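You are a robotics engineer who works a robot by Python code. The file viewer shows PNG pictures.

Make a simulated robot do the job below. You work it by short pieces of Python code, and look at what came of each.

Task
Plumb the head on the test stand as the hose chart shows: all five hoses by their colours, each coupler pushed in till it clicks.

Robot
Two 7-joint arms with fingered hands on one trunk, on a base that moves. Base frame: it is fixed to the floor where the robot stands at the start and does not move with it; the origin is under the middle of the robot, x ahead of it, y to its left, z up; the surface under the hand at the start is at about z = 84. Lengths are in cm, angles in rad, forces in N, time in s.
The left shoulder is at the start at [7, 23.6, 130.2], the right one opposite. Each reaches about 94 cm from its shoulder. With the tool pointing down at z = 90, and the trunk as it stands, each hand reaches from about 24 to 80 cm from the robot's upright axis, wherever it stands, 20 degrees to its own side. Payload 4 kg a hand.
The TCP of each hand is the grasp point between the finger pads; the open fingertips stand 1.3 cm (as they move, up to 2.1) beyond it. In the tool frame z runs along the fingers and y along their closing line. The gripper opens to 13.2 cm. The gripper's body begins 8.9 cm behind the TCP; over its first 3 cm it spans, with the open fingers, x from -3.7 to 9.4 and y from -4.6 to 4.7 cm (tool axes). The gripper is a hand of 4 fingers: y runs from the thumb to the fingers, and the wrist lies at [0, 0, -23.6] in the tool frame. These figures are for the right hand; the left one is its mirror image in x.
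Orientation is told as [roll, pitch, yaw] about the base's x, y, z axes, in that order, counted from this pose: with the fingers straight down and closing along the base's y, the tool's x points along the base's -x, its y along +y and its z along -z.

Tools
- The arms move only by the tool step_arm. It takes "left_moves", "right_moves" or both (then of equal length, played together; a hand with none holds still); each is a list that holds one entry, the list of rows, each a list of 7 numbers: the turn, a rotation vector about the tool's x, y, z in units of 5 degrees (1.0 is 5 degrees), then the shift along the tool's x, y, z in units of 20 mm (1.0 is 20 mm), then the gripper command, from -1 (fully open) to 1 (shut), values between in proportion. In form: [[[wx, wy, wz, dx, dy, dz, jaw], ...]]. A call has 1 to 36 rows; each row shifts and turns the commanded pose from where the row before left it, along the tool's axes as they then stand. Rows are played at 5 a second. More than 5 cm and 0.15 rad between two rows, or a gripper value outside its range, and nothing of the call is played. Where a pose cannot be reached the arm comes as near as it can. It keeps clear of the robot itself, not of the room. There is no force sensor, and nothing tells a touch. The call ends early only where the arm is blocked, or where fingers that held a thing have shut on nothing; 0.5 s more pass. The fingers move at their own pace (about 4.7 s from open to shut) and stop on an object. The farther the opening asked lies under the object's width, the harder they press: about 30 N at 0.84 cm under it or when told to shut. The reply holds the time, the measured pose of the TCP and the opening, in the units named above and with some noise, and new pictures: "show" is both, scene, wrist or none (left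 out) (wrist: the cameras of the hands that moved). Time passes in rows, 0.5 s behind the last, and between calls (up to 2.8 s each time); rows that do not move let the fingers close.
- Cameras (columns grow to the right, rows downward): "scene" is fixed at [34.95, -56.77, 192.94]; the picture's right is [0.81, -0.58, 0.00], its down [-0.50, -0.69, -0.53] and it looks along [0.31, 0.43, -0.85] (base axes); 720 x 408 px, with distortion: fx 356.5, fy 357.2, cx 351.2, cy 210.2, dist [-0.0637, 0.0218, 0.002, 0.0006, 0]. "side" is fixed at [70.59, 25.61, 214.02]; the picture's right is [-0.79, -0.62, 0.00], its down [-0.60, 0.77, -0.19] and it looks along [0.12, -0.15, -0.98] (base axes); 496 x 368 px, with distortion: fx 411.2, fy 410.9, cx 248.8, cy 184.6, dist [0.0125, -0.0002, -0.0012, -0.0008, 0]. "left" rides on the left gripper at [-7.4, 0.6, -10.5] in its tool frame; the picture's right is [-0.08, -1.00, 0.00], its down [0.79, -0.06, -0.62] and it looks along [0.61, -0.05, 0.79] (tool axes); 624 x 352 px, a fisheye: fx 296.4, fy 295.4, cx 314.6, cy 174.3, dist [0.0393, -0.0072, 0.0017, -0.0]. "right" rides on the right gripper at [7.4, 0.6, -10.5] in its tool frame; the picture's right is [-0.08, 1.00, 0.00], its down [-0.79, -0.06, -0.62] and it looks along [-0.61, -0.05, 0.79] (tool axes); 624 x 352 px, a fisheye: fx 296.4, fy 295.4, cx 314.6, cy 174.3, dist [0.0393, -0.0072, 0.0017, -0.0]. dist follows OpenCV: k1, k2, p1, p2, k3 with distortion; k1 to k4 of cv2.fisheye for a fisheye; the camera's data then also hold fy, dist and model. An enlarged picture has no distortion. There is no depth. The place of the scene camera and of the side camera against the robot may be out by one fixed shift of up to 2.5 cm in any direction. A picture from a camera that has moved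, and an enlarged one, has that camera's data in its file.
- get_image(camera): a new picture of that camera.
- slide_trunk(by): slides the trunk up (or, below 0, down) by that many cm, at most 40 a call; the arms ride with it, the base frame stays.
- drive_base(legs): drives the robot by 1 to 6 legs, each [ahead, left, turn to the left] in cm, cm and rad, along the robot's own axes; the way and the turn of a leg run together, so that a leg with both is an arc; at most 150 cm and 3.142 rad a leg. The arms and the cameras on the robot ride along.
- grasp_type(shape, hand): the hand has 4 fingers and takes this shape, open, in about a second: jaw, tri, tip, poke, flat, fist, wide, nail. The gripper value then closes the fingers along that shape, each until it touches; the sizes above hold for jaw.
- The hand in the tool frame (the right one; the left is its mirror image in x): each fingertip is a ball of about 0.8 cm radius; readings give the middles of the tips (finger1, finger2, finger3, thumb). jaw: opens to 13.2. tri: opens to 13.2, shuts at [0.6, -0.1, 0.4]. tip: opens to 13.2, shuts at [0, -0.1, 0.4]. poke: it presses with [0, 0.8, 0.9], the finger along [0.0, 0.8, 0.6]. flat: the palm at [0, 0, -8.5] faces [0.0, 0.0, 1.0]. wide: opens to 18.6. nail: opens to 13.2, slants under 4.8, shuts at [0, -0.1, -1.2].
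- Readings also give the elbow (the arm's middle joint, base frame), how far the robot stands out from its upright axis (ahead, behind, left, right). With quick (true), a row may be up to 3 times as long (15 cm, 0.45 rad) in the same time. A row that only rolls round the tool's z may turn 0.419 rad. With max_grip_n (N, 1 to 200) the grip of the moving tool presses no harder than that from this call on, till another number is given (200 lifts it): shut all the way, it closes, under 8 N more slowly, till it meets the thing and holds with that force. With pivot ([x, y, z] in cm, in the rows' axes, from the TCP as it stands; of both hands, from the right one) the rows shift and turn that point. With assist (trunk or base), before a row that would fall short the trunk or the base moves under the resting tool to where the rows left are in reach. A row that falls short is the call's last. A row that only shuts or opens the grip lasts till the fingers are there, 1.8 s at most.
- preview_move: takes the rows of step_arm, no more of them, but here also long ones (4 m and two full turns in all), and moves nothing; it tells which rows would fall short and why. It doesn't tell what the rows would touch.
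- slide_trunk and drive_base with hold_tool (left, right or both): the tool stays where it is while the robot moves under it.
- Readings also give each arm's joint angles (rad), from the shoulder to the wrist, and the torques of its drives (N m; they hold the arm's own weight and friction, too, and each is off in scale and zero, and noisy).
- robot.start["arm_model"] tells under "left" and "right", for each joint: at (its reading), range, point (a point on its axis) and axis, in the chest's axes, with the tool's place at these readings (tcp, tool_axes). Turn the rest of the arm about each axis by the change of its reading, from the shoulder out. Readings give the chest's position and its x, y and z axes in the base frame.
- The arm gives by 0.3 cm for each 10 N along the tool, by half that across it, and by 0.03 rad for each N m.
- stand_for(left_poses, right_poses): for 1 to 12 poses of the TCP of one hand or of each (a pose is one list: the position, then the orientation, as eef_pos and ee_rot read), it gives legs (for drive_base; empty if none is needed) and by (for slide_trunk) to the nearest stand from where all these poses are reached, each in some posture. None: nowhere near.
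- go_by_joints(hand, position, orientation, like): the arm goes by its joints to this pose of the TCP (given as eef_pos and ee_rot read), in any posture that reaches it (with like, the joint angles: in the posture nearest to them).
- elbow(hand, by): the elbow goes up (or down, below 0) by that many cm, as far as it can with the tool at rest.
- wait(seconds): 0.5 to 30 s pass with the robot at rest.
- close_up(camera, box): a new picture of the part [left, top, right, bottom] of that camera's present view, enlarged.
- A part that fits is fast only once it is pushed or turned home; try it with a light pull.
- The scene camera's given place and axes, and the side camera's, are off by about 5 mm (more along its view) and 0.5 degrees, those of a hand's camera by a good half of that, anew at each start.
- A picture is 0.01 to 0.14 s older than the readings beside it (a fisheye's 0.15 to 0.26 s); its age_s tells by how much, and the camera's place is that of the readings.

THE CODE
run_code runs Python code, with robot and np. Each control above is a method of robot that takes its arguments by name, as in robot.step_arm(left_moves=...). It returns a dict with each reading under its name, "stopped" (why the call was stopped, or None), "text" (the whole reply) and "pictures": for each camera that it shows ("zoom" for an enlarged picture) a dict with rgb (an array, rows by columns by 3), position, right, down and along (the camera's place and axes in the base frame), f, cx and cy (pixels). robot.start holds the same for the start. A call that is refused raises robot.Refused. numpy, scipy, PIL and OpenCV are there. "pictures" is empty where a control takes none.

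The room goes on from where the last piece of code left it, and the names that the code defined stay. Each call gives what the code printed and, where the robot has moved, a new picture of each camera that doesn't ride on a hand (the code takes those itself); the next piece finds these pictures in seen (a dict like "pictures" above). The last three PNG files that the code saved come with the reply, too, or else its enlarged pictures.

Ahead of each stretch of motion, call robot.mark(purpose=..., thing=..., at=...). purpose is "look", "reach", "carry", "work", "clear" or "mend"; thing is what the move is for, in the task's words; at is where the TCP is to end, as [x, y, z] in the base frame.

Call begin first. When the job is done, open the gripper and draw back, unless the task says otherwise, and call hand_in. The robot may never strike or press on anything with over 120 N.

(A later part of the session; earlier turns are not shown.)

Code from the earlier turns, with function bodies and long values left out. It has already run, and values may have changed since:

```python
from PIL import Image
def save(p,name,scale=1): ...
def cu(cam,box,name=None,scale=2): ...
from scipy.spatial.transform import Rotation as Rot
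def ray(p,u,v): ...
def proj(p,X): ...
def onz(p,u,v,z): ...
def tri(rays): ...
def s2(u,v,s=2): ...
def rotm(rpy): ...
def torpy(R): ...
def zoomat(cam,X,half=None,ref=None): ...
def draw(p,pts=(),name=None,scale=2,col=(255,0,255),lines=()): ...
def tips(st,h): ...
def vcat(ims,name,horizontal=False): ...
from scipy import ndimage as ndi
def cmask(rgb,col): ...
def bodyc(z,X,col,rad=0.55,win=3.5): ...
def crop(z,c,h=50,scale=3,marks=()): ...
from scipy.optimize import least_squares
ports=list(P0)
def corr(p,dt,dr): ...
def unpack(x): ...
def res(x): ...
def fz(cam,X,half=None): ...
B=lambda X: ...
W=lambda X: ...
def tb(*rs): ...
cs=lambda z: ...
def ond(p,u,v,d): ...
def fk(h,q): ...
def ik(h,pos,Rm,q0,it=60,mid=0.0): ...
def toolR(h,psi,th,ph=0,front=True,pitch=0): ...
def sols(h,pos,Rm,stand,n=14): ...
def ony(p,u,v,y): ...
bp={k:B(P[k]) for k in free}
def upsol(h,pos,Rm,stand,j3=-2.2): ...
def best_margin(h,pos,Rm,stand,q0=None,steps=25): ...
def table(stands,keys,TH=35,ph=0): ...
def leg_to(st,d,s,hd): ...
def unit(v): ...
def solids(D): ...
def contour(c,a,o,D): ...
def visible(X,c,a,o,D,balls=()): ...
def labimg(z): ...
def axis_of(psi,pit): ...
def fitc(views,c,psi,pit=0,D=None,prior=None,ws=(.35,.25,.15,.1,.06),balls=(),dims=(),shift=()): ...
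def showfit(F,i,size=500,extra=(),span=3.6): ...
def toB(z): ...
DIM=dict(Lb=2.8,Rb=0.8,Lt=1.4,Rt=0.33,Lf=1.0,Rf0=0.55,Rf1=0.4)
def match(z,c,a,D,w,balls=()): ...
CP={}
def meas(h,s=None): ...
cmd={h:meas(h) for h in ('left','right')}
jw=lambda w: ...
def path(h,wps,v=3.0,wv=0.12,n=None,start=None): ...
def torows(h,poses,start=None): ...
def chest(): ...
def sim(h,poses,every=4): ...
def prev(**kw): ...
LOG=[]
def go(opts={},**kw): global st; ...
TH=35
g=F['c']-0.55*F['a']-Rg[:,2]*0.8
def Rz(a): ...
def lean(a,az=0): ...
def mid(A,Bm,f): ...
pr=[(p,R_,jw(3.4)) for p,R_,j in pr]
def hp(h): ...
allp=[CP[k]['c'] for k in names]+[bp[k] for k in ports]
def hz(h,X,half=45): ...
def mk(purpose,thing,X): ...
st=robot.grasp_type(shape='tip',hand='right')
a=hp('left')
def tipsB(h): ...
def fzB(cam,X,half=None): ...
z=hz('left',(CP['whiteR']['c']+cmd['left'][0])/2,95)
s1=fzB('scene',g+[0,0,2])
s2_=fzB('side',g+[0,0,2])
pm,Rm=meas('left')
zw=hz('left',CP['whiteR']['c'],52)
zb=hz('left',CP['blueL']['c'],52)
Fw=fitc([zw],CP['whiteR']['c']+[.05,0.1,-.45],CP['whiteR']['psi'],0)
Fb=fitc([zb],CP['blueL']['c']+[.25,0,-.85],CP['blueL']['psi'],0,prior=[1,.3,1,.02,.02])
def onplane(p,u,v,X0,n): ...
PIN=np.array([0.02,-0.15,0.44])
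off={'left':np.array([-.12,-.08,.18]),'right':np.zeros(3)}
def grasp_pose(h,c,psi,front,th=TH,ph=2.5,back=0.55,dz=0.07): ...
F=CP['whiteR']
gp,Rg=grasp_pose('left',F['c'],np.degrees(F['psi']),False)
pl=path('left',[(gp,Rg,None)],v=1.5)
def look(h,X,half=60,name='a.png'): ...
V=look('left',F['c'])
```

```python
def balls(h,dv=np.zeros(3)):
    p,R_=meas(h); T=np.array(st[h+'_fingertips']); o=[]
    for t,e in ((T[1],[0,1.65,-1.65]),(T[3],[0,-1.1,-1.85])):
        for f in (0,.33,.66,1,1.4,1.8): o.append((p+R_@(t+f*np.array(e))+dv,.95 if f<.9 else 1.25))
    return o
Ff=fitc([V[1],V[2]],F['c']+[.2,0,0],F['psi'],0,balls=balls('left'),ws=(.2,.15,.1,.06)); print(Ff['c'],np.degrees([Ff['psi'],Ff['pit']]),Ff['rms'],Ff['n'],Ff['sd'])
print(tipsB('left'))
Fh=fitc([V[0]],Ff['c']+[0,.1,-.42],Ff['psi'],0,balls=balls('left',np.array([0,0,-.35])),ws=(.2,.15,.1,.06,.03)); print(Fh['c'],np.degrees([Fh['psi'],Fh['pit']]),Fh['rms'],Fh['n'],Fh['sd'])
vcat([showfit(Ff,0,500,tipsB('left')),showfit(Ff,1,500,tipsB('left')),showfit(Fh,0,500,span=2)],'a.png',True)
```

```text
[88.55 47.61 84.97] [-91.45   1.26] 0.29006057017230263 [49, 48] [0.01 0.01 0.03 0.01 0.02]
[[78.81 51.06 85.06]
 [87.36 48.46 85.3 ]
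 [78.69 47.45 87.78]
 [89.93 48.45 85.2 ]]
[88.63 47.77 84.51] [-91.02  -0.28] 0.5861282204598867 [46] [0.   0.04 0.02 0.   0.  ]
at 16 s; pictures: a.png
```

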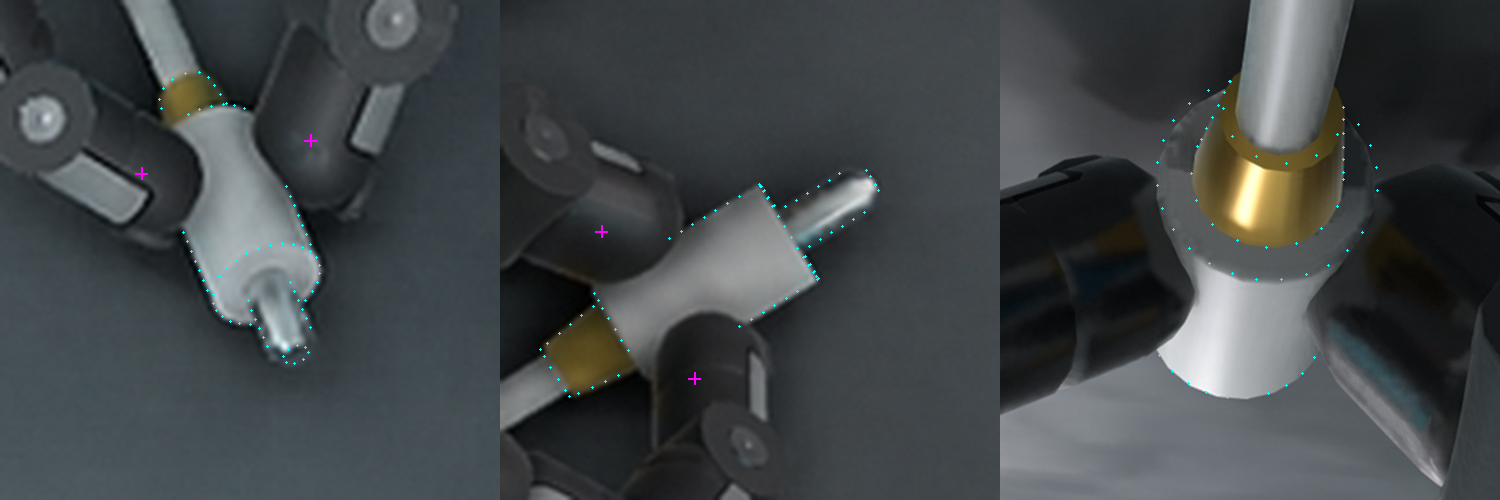

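```python
def align(R_,a_t,a_w):
    """smallest turn of R_ that brings the tool-frame axis a_t onto a_w"""
    u=R_@a_t; ax=np.cross(u,a_w); s=np.linalg.norm(ax)
    return R_ if s<1e-9 else Rot.from_rotvec(ax/s*np.arctan2(s,u@a_w)).as_matrix()@R_
EX=np.array([1.,0,0])
pm,Rm=meas('left'); c_t=Rm.T@(Ff['c']-pm); a_t=Rm.T@Ff['a']; print(c_t,a_t)
Ri=toolR('left',0,TH,0,False); pi_=bp['BIN']-[3.8,0,0]-Ri@c_t-[0,0,.1]
p0=cmd['left'][0]
pl=path('left',[(p0+[-.3,0,1.5],Rg,None),(p0+[-2,-3,5],mid(Rg,Ri,.14),None),(pi_+[-2.6,4,.3],mid(Rg,Ri,.72),None),(pi_,Ri,None)],v=1.6,wv=.11)
sim('left',pl); prev(left=pl)
ok=robot.preview_move(left_moves=[torows('left',pl)])['text'].startswith('every')
if ok:
    mk('carry','white hose coupler to BODY IN',pi_); go(left=pl)
    V=look('left',bp['BIN']-[2.8,0,0])
```

```text
[ 0.52 -0.42  1.07] [ 0.83 -0.    0.56]
0 [ 1.15  1.39 -2.22  1.17 -0.18  0.82 -0.88] err 0.000 elbow [ 68.92  60.24 134.79] wrist [ 86.02  61.6  112.42]
4 [ 1.04  1.62 -1.93  1.56 -0.27  0.5  -0.73] err 0.000 elbow [ 63.75  64.77 138.55] wrist [ 81.15  59.75 116.93]
8 [ 0.82  1.66 -1.76  1.85 -0.08  0.04 -0.31] err 0.000 elbow [ 63.07  65.23 139.65] wrist [ 76.22  54.43 117.16]
12 [ 0.68  1.55 -1.58  2.04 -0.09 -0.52  0.11] err 0.000 elbow [ 65.31  63.6  137.14] wrist [ 73.87  46.13 116.73]
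16 [ 0.63  1.31 -1.32  2.01 -0.51 -0.94  0.7 ] err 0.000 elbow [ 68.78  59.27 131.07] wrist [ 76.66  36.32 116.72]
17 [ 0.62  1.27 -1.27  1.99 -0.6  -0.97  0.78] err 0.000 elbow [ 69.11  58.51 130.02] wrist [ 77.29  35.02 116.75]
every row is in reach
left fingertips at the last pose, as now bent (base frame): [[89.4, -8.4, 90.4], [94.5, -1.1, 91.0], [92.9, -9.7, 93.1], [95.3, 1.4, 91.1]]
left t 20.0 rows 18 at [89.39 30.49 91.43] err [-0.24  0.08  0.27] [ 0.28 -0.07 -0.08] w 1.05 tips [[-2.3, 7.82, 0.44], [-0.02, 0.82, 0.59], [2.26, 7.79, 0.4], [-0.04, -1.76, 0.32]]
   q [1.25, 1.258, -2.005, 2.016, -0.555, -0.939, 0.965] tq [10.84, 3.62, 8.08, 1.62, 0.74, -0.59, -0.07] elbow [ 72.66  56.18 134.77] chest z 140.1
["left joints allow a turn about the tool's z of: [4.189, -2.094]"]
at 20 s; pictures: scene, side, a.png
```

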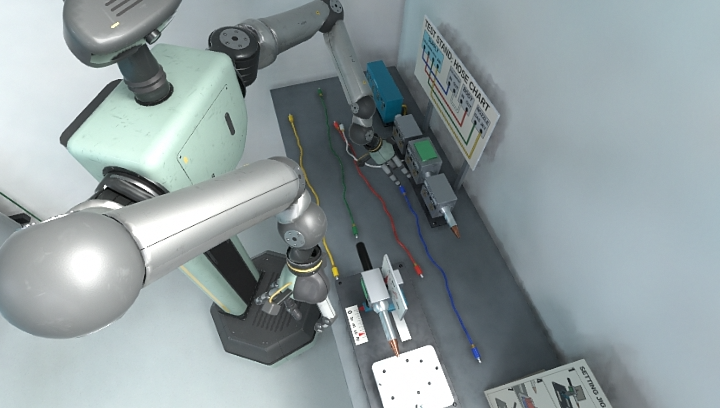

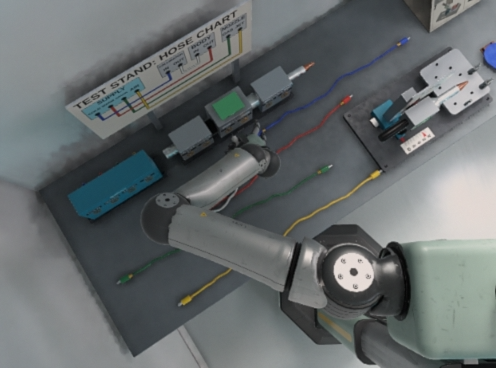

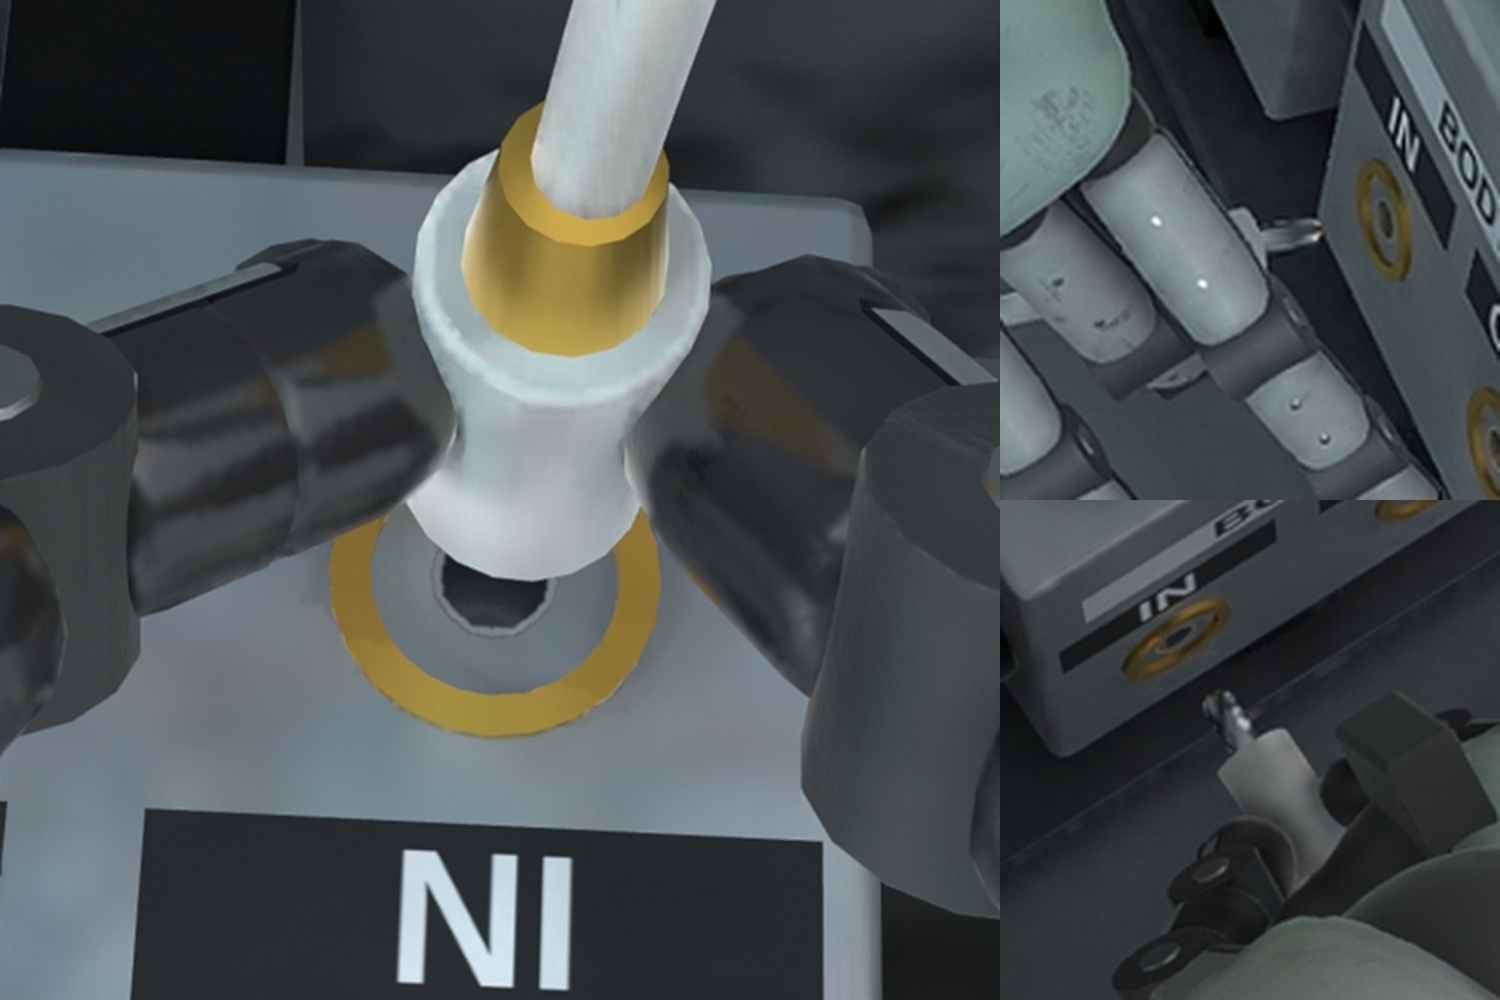

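```python
pm,Rm=meas('left'); c0=pm+Rm@c_t
Ff=fitc([V[2]],c0,0,0.08,balls=balls('left')+[(c0+[-2.6,0,2],2.0)],prior=[1,1,.05,.3,.05],ws=(.25,.15,.1,.06)); print(Ff['c'],np.degrees([Ff['psi'],Ff['pit']]),Ff['rms'],Ff['n'],Ff['sd'])
Fh=fitc([V[0]],c0+[-.15,.08,-.46],0,0.08,balls=balls('left',np.array([0,0,-.35])),ws=(.25,.2,.15,.1,.06,.03)); print(Fh['c'],np.degrees([Fh['psi'],Fh['pit']]),Fh['rms'],Fh['n'],Fh['sd'])
vcat([showfit(Ff,0,700,[bp['BIN']]),showfit(Fh,0,700,span=2)],'a.png',True)
draw(hp('left'),[],'b.png')
draw(fzB('scene',[82,45,87],70),[],'c.png')
```

```text
[90.24 30.84 90.85] [1.13 4.52] 0.12839873053933384 [16] [0.03 0.04 0.05 0.04 0.05]
[90.51 31.   90.24] [0.73 1.39] 0.7724803618427483 [49] [0.04 0.   0.02 0.   0.  ]
at 23 s; pictures: a.png, b.png, c.png
```

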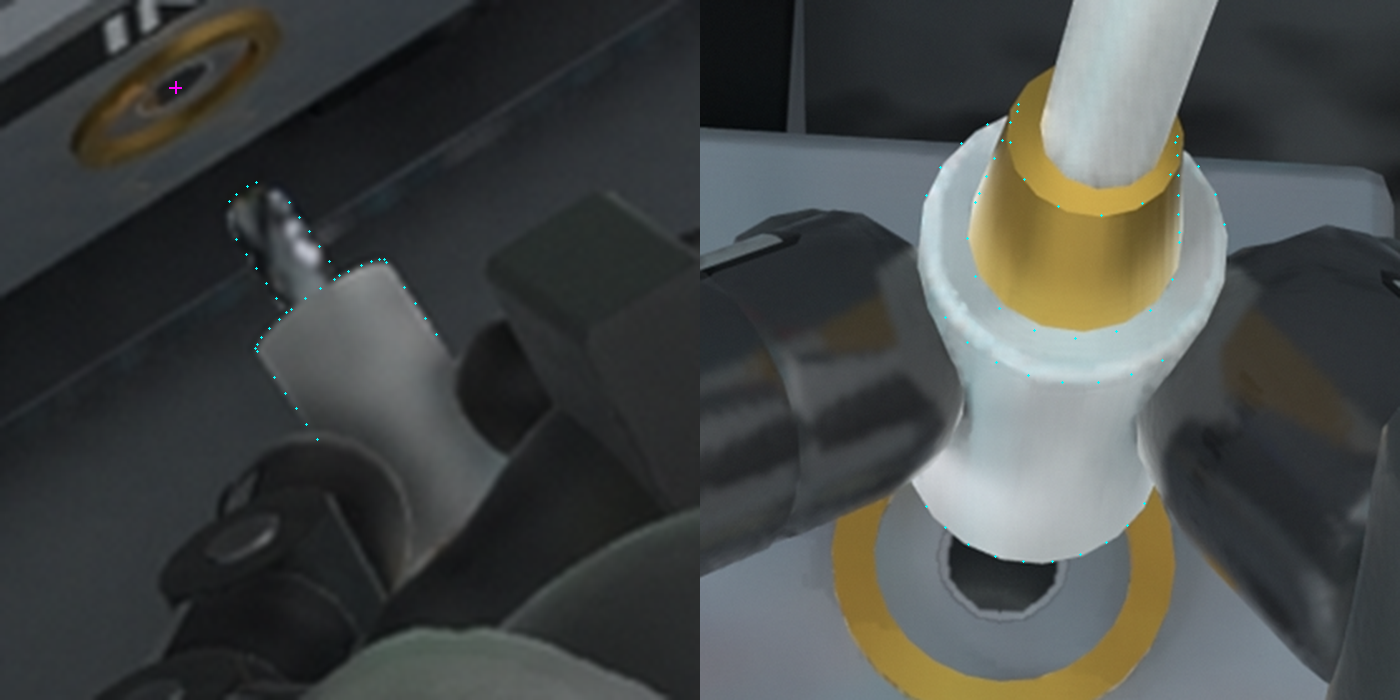

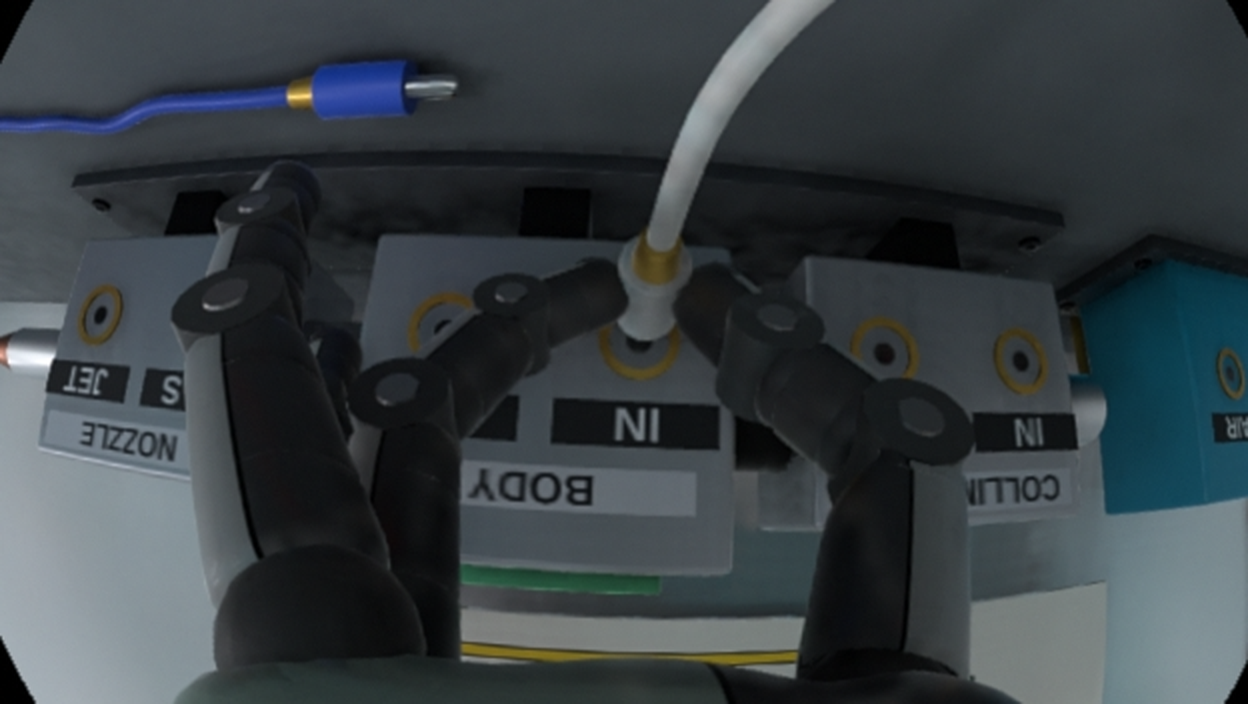

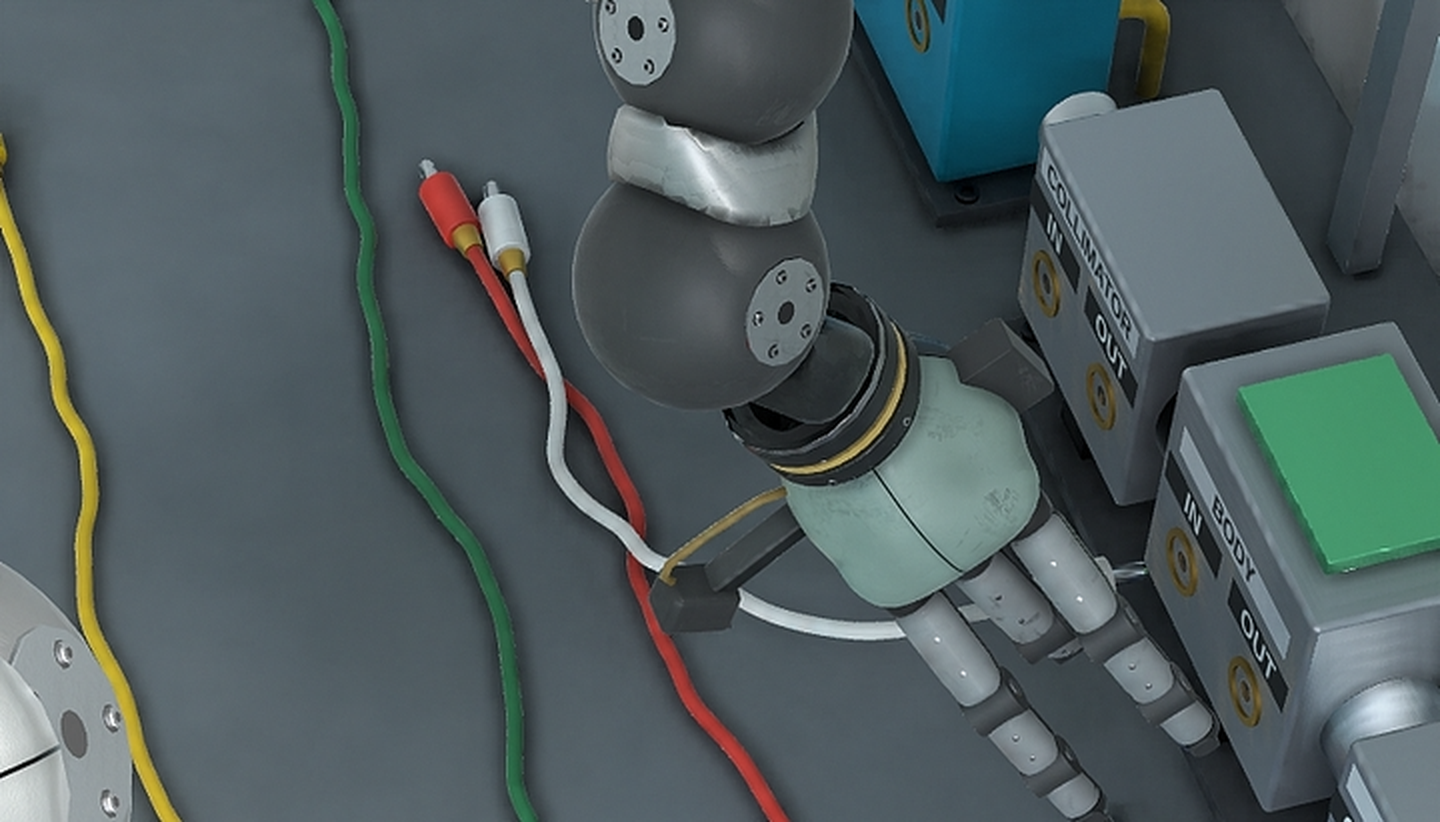

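```python
RING=dict(ro=1.25,ri=0.95,h=0.06)
def ringpts(X,ro,ri,n=36):
    f=(np.arange(n)+.5)/n*2*np.pi; e=np.c_[0*f,np.cos(f),np.sin(f)]; c=X-[RING['h'],0,0]
    return np.r_[c+ro*e,c+ri*e],np.r_[-e,e],np.r_[np.cross(EX,e),np.cross(EX,e)]
def rmatch(z,X,w_cm,ro,ri):
    Xp,N,T=ringpts(X,ro,ri); uv=proj(z,Xp); t=proj(z,Xp+.01*T)-uv; n=np.c_[-t[:,1],t[:,0]]/np.linalg.norm(t,axis=1)[:,None]; n*=np.sign(((proj(z,Xp+.01*N)-uv)*n).sum(1))[:,None]
    k=z['f']/((X-z['position'])@z['along']); w=max(w_cm*k,2.5); H,Wd=z['rgb'].shape[:2]
    s=np.arange(-w-1,w+1.01,.25); G=uv[:,None]+n[:,None]*s[None,:,None]; pr=ndi.map_coordinates(labimg(z)[...,2],[G[...,1],G[...,0]],order=1,mode='nearest')
    g=pr[:,8:]-pr[:,:-8]; ss=s[4:-4]; j=np.argmax(g,1); gm=g[np.arange(len(j)),j]
    ok=(j>0)&(j<len(ss)-1)&(gm>5)&(uv[:,0]>w)&(uv[:,1]>w)&(uv[:,0]<Wd-w-1)&(uv[:,1]<H-w-1)
    return ok,uv+n*ss[j][:,None],n
MOUNT={'left':np.zeros(6),'right':np.zeros(6)}
def camM(z): return np.array([z['right'],z['down'],z['along']]).T
def ccor(z,x):
    labimg(z); M=camM(z); return corr(z,M@x[:3],M@x[3:6])
def pnp(h,extra=(),ws=(.5,.3,.15,.08,.05),fitr=False,maxd=32,sig=(.3,.008)):
    ref=hp(h); rc=ccor(ref,MOUNT[h]); Z=[]
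    for k in ports:
        u,v=proj(rc,bp[k]); dist=np.linalg.norm(bp[k]-ref['position'])
        if 25<u<599 and 15<v<335 and dist<maxd and unit(bp[k]-ref['position'])[0]>.15: Z.append((k,hz(h,bp[k],50)))
    E=[(F,hz(h,F['c'],50)) for F in extra]
    x0=np.r_[MOUNT[h],RING['ro'],RING['ri']]; x=x0.copy(); sg=np.r_[[sig[0]]*3,[sig[1]]*3,[.1 if fitr else 1e-4]*2]
    for w in ws:
        M=[rmatch(ccor(z,x),bp[k],w,*x[6:]) for k,z in Z]; ME=[match(ccor(z,x),F['c'],F['a'],DIM,min(w,.3)) for F,z in E]
        def rob(q,z,X):
            k=max(.7,.3*w*z['f']/np.linalg.norm(X-z['position'])); return np.sign(q)*k*np.sqrt(np.log1p((q/k)**2))
        def rs(x):
            r=[rob(((proj(ccor(z,x),ringpts(bp[k],*x[6:])[0])-e)*n).sum(1)[ok],z,bp[k]) for (k,z),(ok,e,n) in zip(Z,M) if ok.sum()>12]
            for (F,z),(ok,e,n,wt) in zip(E,ME):
                q=ccor(z,x); r.append(rob(((proj(q,contour(F['c'],F['a'],q['position'],DIM)[0])-e)*n).sum(1)[ok],z,F['c']))
            return np.r_[np.concatenate(r)/4,(x-x0)/sg]
        so=least_squares(rs,x,max_nfev=12); x=so.x
    print('pnp',h,x[:3],np.degrees(x[3:6]),x[6:].round(3).tolist(),{k:int(m[0].sum()) for (k,z),m in zip(Z,M)},[int(m[0].sum()) for m in ME],'rms %.2f'%(4*np.sqrt((so.fun[:-8]**2).mean())))
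    return x[:6],Z
MOUNT['left'][:3]=camM(V[0]).T@np.array([.05,-.05,.42]); MOUNT['left'][3:]=camM(V[0]).T@np.radians([0,-.4,-.4])
x,Z=pnp('left',[CP['blueL']],fitr=True)
ims=[]
for k,z in Z:
    q=ccor(z,x); hh=int(1.8*q['f']/((bp[k]-q['position'])@q['along'])); ims.append(crop(q,proj(q,bp[k]),hh,1,marks=[proj(q,bp[k])]).resize((240,240)))
vcat(ims,'a.png',True)
zh=ccor(hz('left',c0,55),x); s1=fzB('scene',c0); s2_=fzB('side',c0)
Fh=fitc([zh],[90.5,30.85,90.75],0,0.02,balls=balls('left'),ws=(.25,.2,.15,.1,.06,.03),dims=['Lf','Rf0','Rf1']); print(Fh['c'],np.degrees([Fh['psi'],Fh['pit']]),Fh['rms'],Fh['n'],Fh['D'],'tip',Fh['c']+2.8*Fh['a']-bp['BIN'])
Fh['views']+=[s1,s2_]
vcat([showfit(Fh,i,500,[bp['BIN']]) for i in range(3)],'b.png',True)
```

```text
pnp left [-0.09  0.37 -0.27] [-0.13 -0.32  0.33] [1.248, 0.932] {'CIN': 50, 'COUT': 41, 'BIN': 45, 'BOUT': 29, 'GAS': 0, 'JET': 49} [68] rms 0.82
[90.63 30.82 90.58] [0.58 3.89] 0.6006431286450737 [43] {'Lb': 2.8, 'Rb': 0.8, 'Lt': 1.4, 'Rt': 0.33, 'Lf': np.float64(1.196125145138479), 'Rf0': np.float64(0.5728753403437801), 'Rf1': np.float64(0.396529401538395)} tip [-1.05  0.02  0.09]
at 28 s; pictures: a.png, b.png
```

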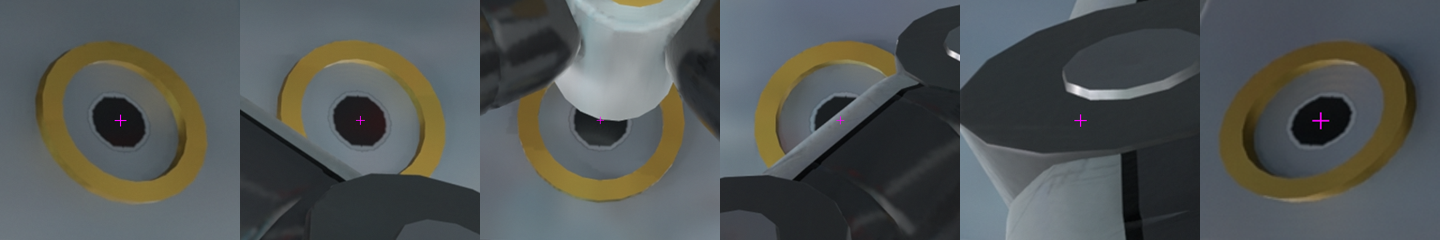

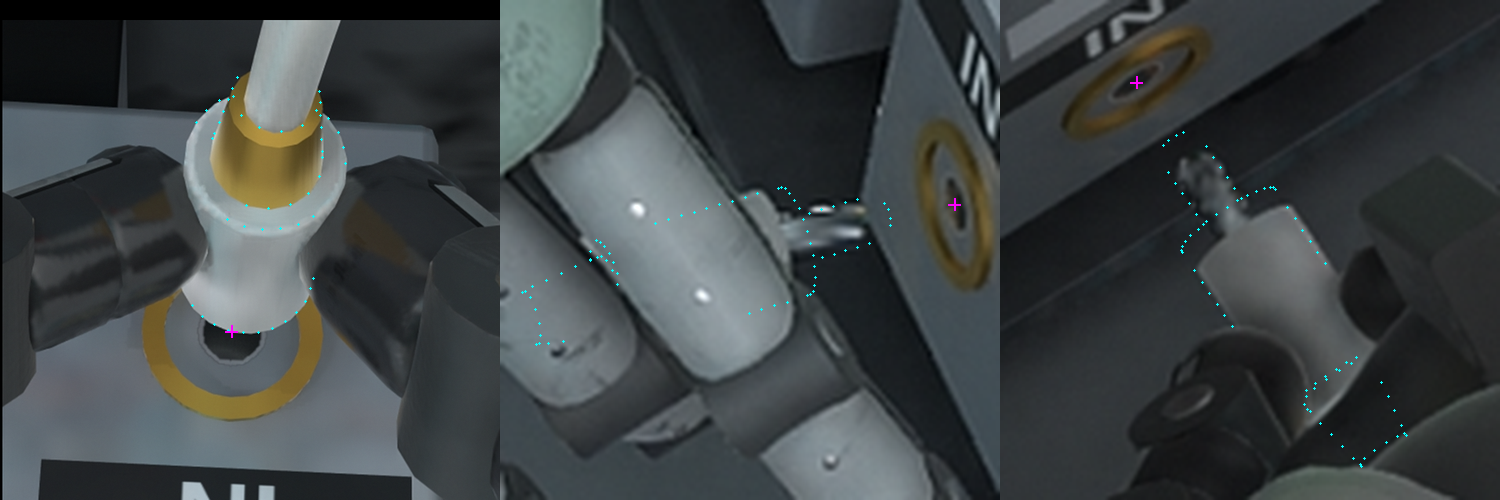

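```python
RING.update(ro=1.248,ri=0.935); MOUNT['left']=x.copy()
DIM.update(Rb=0.785,Lf=1.15,Rf0=.56,Rf1=.39)
zh=ccor(hz('left',c0,58),x); s1=fzB('scene',c0); s2_=fzB('side',c0)
def idleballs(h):
    p,R_=meas(h); T=np.array(st[h+'_fingertips']); o=[]
    for t in (T[0],T[2]):
        b=np.array([t[0],2.6,-9.5]); k=(b+t)/2+[0,.9,-.2]
        for f in np.linspace(0,1,6): o+= [(p+R_@(b+f*(k-b)),1.3),(p+R_@(k+f*(t-k)),1.2)]
    sx=1 if h=='left' else -1
    o+=[(p+R_@[0,0,-12.5],5.0),(p+R_@[4.8*sx,0,-12],2.2)]
    return o
Fh=fitc([zh,s1,s2_],[90.3,30.84,90.68],0,0.07,balls=balls('left')+idleballs('left')[:-2],ws=(.2,.15,.1,.06,.04),dims=['Rb','Lf','Rf0','Rf1']); print(Fh['c'],np.degrees([Fh['psi'],Fh['pit']]),Fh['rms'],Fh['n'],Fh['D'],'tip',Fh['c']+2.8*Fh['a']-bp['BIN'])
vcat([showfit(Fh,i,500,[bp['BIN']]) for i in range(3)],'b.png',True)
```

```text
[90.24 30.79 90.75] [0.84 2.32] 0.6844610884190844 [56, 27, 30] {'Lb': 2.8, 'Rb': np.float64(0.7867248701410754), 'Lt': 1.4, 'Rt': 0.33, 'Lf': np.float64(1.2935858865038579), 'Rf0': np.float64(0.5346758015746872), 'Rf1': np.float64(0.3891315149901835)} tip [-1.43  0.    0.18]
at 31 s; pictures: b.png
```

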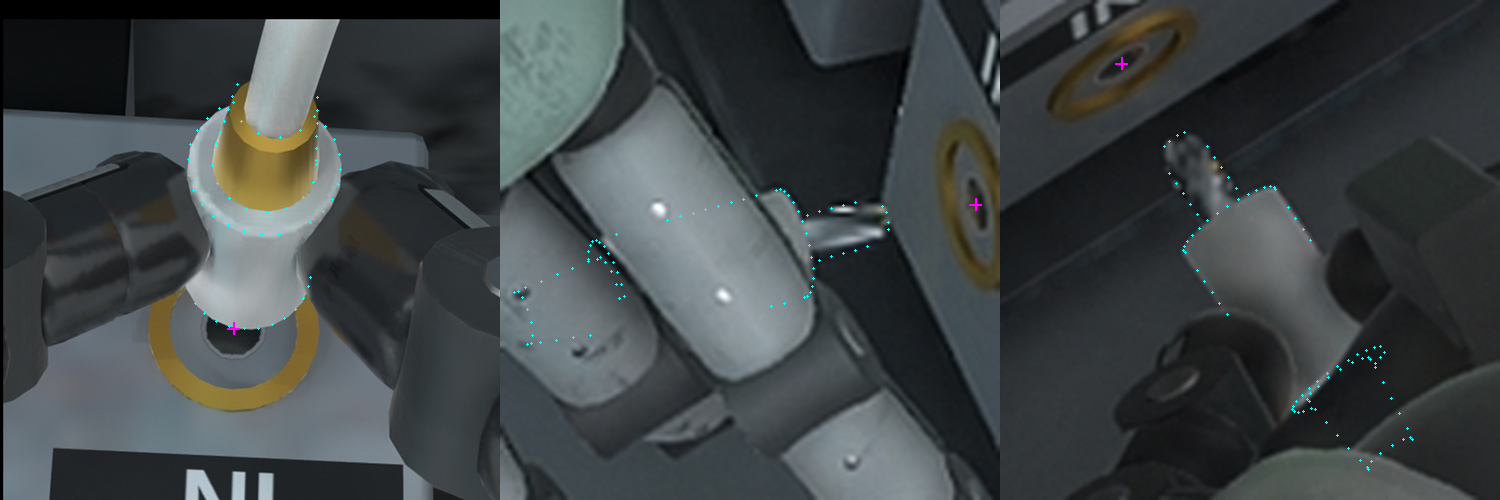

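```python
DIM.update(Rb=0.787,Lf=1.2,Rf0=.55,Rf1=.39)
def ins_pose(h,F,port,depth,keep=0.,base=None):
    p,R_=base or cmd[h]; tip=F['c']+2.8*F['a']; dR=align(np.eye(3),F['a'],axis_of(0,np.radians(keep)))
    return bp[port]+[depth,0,0]+dR@(p-tip),dR@R_
base=cmd['left']
pl=[(*ins_pose('left',Fh,'BIN',d_,0.3),1.) for d_ in (-.75,-.35,-.1,.15,.45,.8)]
mk('work','white hose coupler into BODY IN',pl[-1][0]); go(left=pl)
V=look('left',bp['BIN']-[2,0,0])
```

```text
left t 33.1 rows 6 at [91.53 30.53 91.32] err [-0.34  0.07  0.22] [-0.13  0.15  0.  ] w 1.04 tips [[-2.3, 7.82, 0.44], [-0.02, 0.82, 0.59], [2.32, 7.79, 0.34], [0.02, -1.67, 0.29]]
   q [1.267, 1.251, -1.976, 1.948, -0.599, -0.833, 0.951] tq [12.41, 4.5, 10.01, 0.27, 1.27, -1.11, -0.1] elbow [ 73.02  55.73 134.98] chest z 140.19
["left joints allow a turn about the tool's z of: [4.189, -2.094]"]
at 33 s; pictures: scene, side, a.png
```

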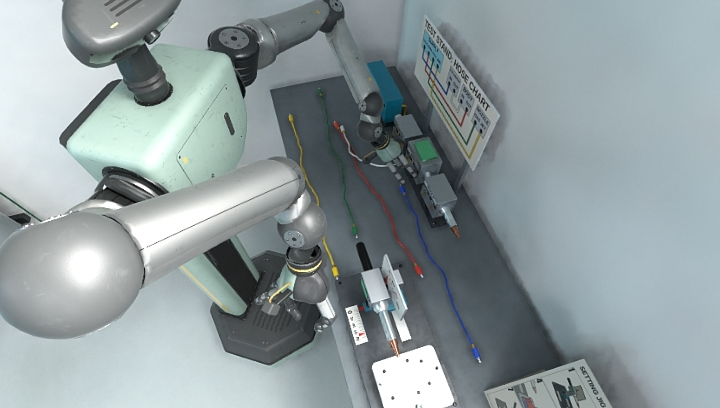

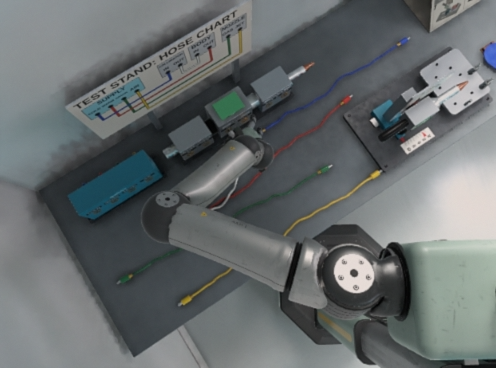

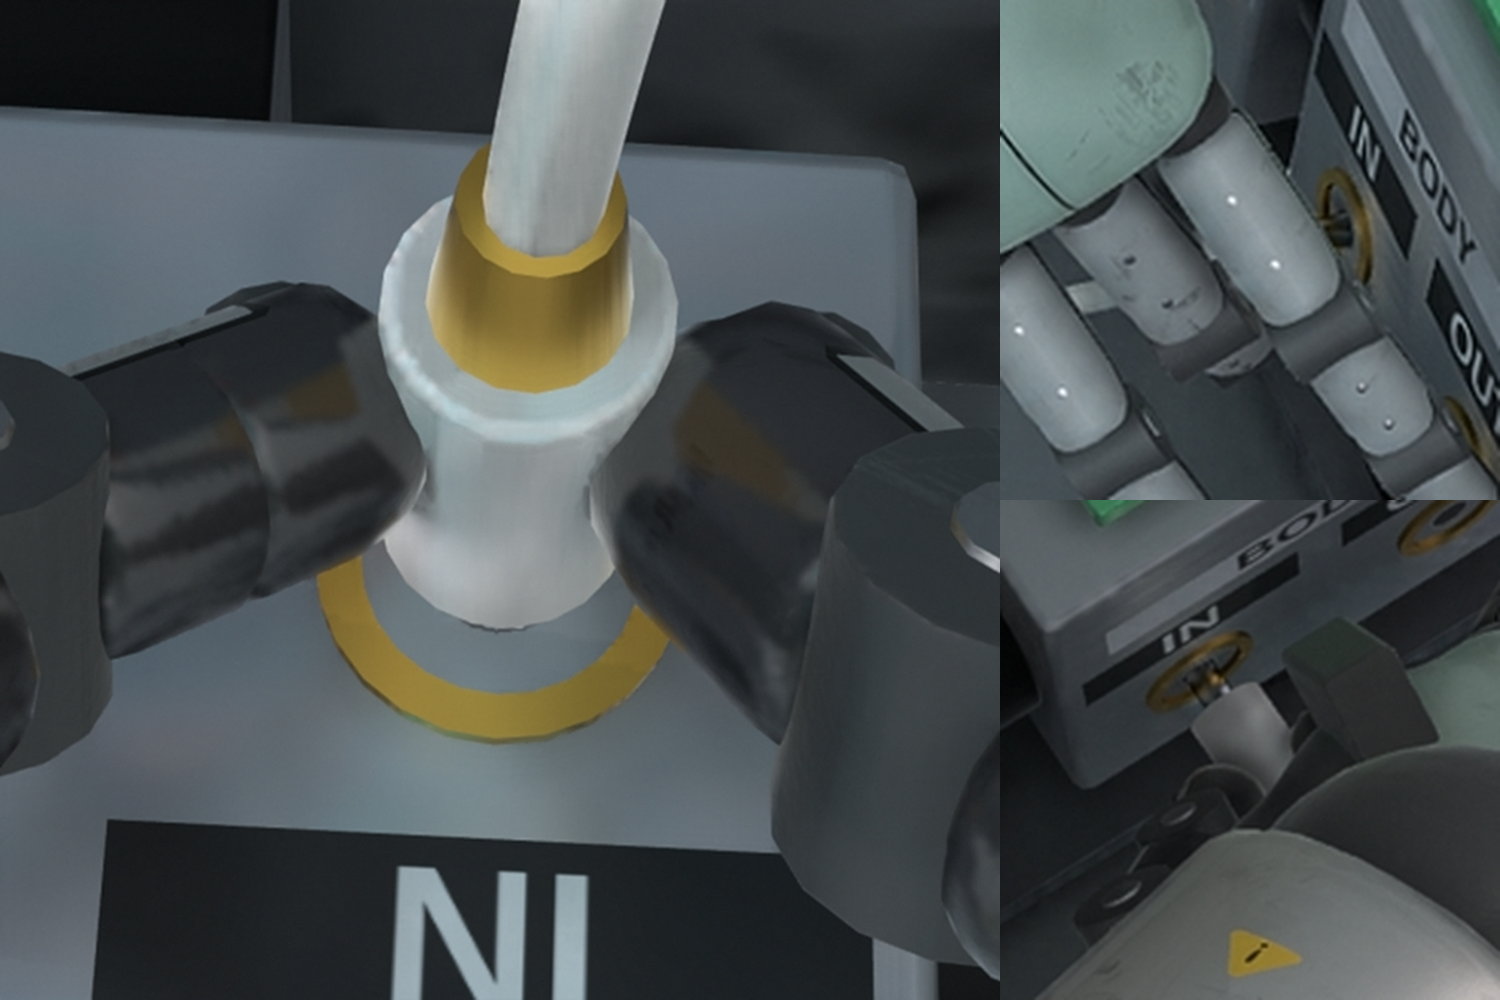

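```python
def force(h,s0,s1=None):
    s1=s1 or st; c,Rc=chest(); p,R_,ps,ax=fk(h,s1[h+'_joint angles']); J=np.cross(ax,p-ps)/100
    dt=np.array(s1[h+'_joint torques'])-np.array(s0[h+'_joint torques']); w=1/np.array([1,1,.7,.7,.25,.25,.25])
    return Rc@np.linalg.lstsq(J*w[:,None],dt*w,rcond=None)[0]
print('F',force('left',LOG[-2]))
def measure(h,c,psi=0,pit=0,port=None,name='b.png',use=('scene','side'),ws=(.2,.15,.1,.06,.04),prior=None,extra=()):
    x,_=pnp(h,extra,ws=(.3,.15,.08,.05),sig=(.15,.004)); c=np.array(c,float)
    zh=ccor(hz(h,c,62),x); fx={k:fzB(k,c) for k in ('scene','side')}
    F=fitc([zh]+[fx[k] for k in use],c,psi,pit,balls=balls(h)+idleballs(h)[:-2],ws=ws,prior=prior); F['views']=[zh,fx['scene'],fx['side']]; F['xc']=x
    print('fit',F['c'],np.degrees([F['psi'],F['pit']]),'rms %.2f'%F['rms'],F['n'],'tip',F['c']+2.8*F['a']-bp[port] if port else '')
    vcat([showfit(F,0,900,[bp[port]] if port else []),vcat([showfit(F,i,450,[bp[port]] if port else []) for i in (1,2)],None)],name,True); return F
F1=measure('left',bp['BIN']-[2.15,0,0],port='BIN'); print(tipsB('left'))
```

```text
F [ 3.69 -0.36  0.65]
pnp left [-0.11  0.34 -0.21] [-0.13 -0.25  0.25] [1.248, 0.935] {'CIN': 50, 'COUT': 55, 'BIN': 31, 'BOUT': 40, 'GAS': 36, 'JET': 52} [] rms 0.58
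fit [92.33 30.75 90.58] [1.4  1.51] rms 0.70 [54, 23, 27] tip [ 0.66 -0.01 -0.03]
[[89.72 22.73 89.72]
 [91.82 29.7  90.82]
 [93.55 22.71 92.31]
 [91.73 32.19 91.08]]
at 33 s; pictures: b.png
```

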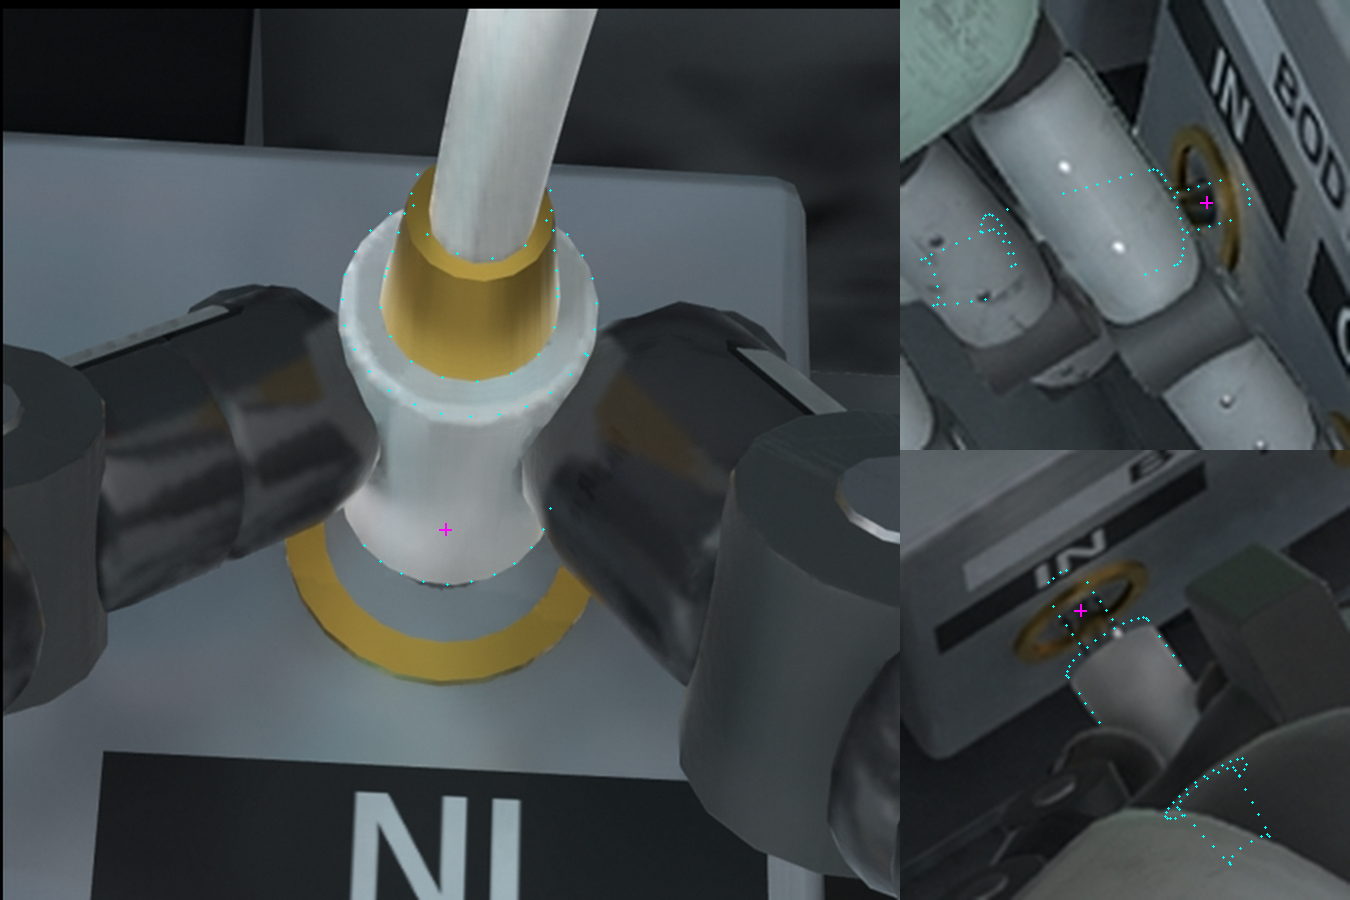

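```python
free0=LOG[-2]
def about(h,X,dR,dv,base=None):
    p,R_=base or cmd[h]; return X+dR@(p-X)+np.array(dv,float),dR@R_
pl=[(*about('left',bp['BIN'],Rz(-2*min(f*2,1)),[1.15*f,0,0.04*f]),1.) for f in (.25,.5,.75,1.)]
go(left=pl); print('F',force('left',free0))
F1=measure('left',bp['BIN']-[1.55,0,0],port='BIN',use=('side',)); print(tipsB('left'))
```

```text
left t 34.2 rows 4 at [92.08 30.56 91.28] err [-0.93  0.01  0.14] [-0.07  0.27 -0.2 ] w 1.07 tips [[-2.3, 7.82, 0.44], [-0.02, 0.82, 0.59], [2.32, 7.79, 0.34], [0.07, -1.59, 0.16]]
   q [1.271, 1.265, -1.977, 1.927, -0.56, -0.789, 0.878] tq [15.67, 5.38, 13.33, -2.92, 2.41, -2.5, -0.14] elbow [ 72.58  56.29 134.97] chest z 140.1
["left joints allow a turn about the tool's z of: [4.014, -2.269]"]
F [12.16 -0.54  1.24]
pnp left [-0.06  0.43 -0.33] [-0.18 -0.31  0.22] [1.248, 0.935] {'CIN': 49, 'COUT': 52, 'BIN': 26, 'BOUT': 48, 'GAS': 39, 'JET': 52} [] rms 0.56
fit [92.66 30.8  90.89] [-1.01  4.14] rms 0.94 [52, 14] tip [ 0.98 -0.08  0.41]
[[89.97 22.84 89.68]
 [92.34 29.72 90.77]
 [93.8  22.67 92.26]
 [92.31 32.14 91.18]]
at 34 s; pictures: scene, side, b.png
```

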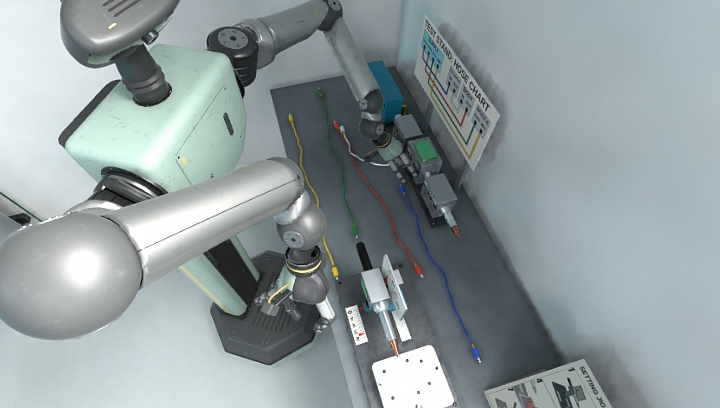

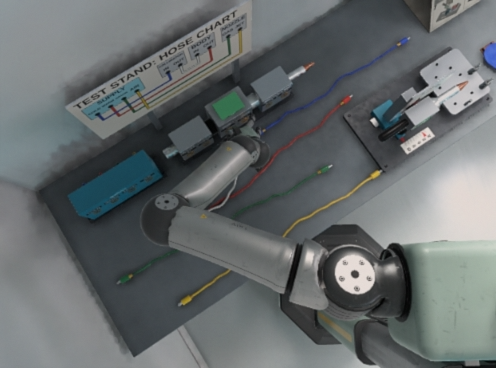

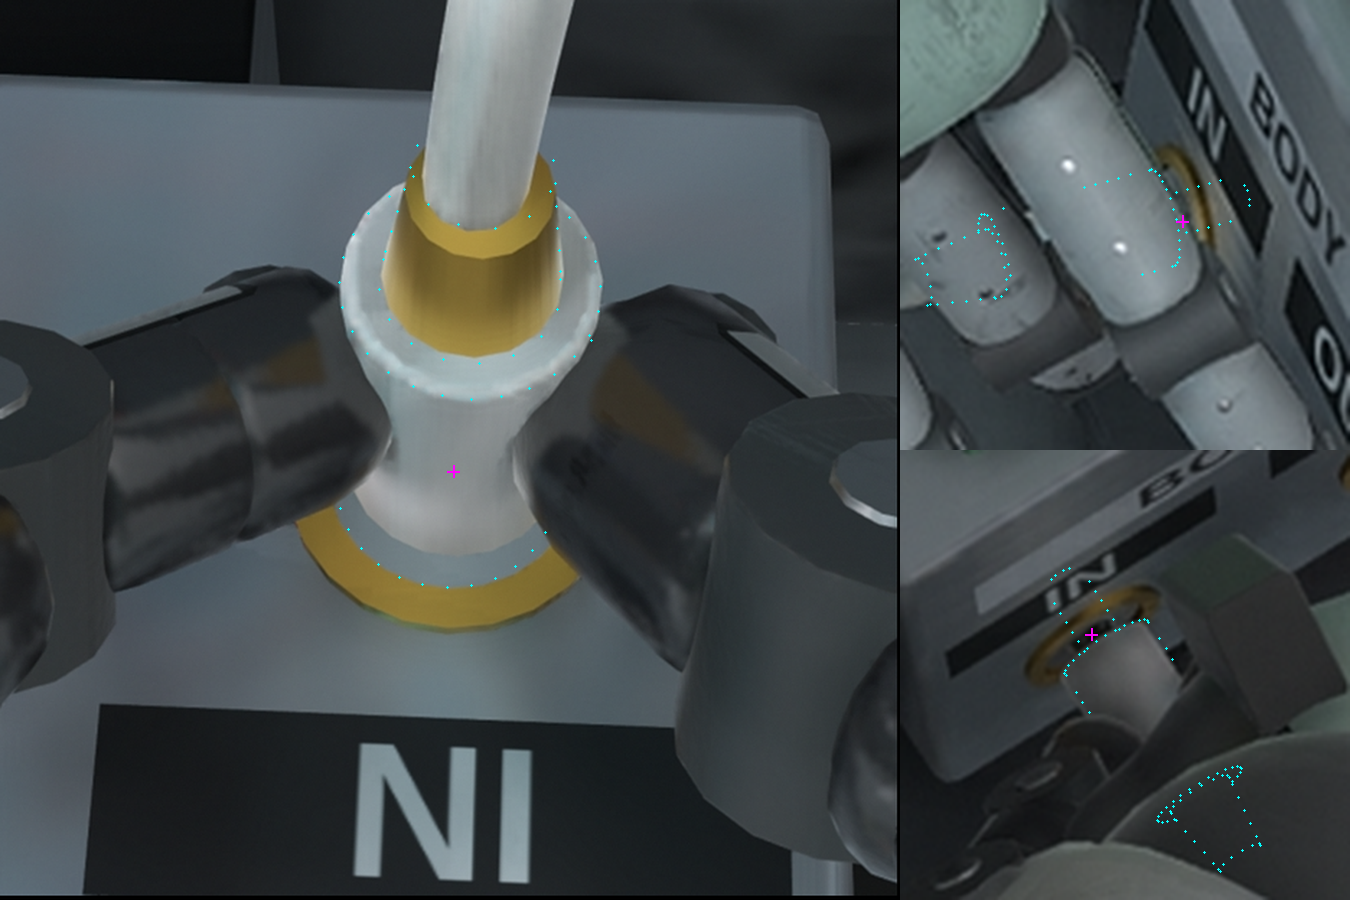

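```python
pl=[(*about('left',bp['BIN'],Rz(-1.5*f),[.8*f,0,0.03*f]),1.) for f in (.35,.7,1.)]
go(left=pl); print('F',force('left',free0)); print(tipsB('left'))
def seat(h,port,name='a.png',gaps=(0,)):
    X=bp[port]; ims=[]; f=np.linspace(0,2*np.pi,40)
    vs=[fzB('side',X),fzB('scene',X)]
    if h: x,_=pnp(h,ws=(.3,.15,.08,.05),sig=(.15,.004)); vs.insert(0,ccor(hz(h,X-[1,0,0],55),x))
    for z in vs:
        F=dict(views=[z],c=X-[1.4,0,0],a=EX,D=DIM,balls=()); ims.append(showfit(F,0,500,span=2.6))
    vcat(ims,name,True); return vs
vs=seat('left','BIN')
```

```text
left t 35.1 rows 3 at [92.54 30.59 91.28] err [-1.26  0.    0.11] [ 0.46  0.75 -0.45] w 1.1 tips [[-2.3, 7.82, 0.44], [-0.02, 0.82, 0.59], [2.32, 7.79, 0.34], [0.07, -1.59, 0.16]]
   q [1.274, 1.271, -1.977, 1.913, -0.546, -0.759, 0.827] tq [18.61, 6.14, 14.61, -4.4, 3.4, -3.19, -0.01] elbow [ 72.35  56.38 135.35] chest z 140.14
["left joints allow a turn about the tool's z of: [4.014, -2.269]"]
F [16.95 -1.15  1.75]
[[90.18 22.95 89.63]
 [92.77 29.75 90.76]
 [94.03 22.64 92.18]
 [92.82 32.16 91.19]]
pnp left [-0.06  0.33 -0.2 ] [-0.13 -0.41  0.23] [1.248, 0.935] {'CIN': 50, 'COUT': 51, 'BIN': 21, 'BOUT': 55, 'GAS': 36, 'JET': 51} [] rms 0.57
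at 35 s; pictures: scene, side, a.png
```

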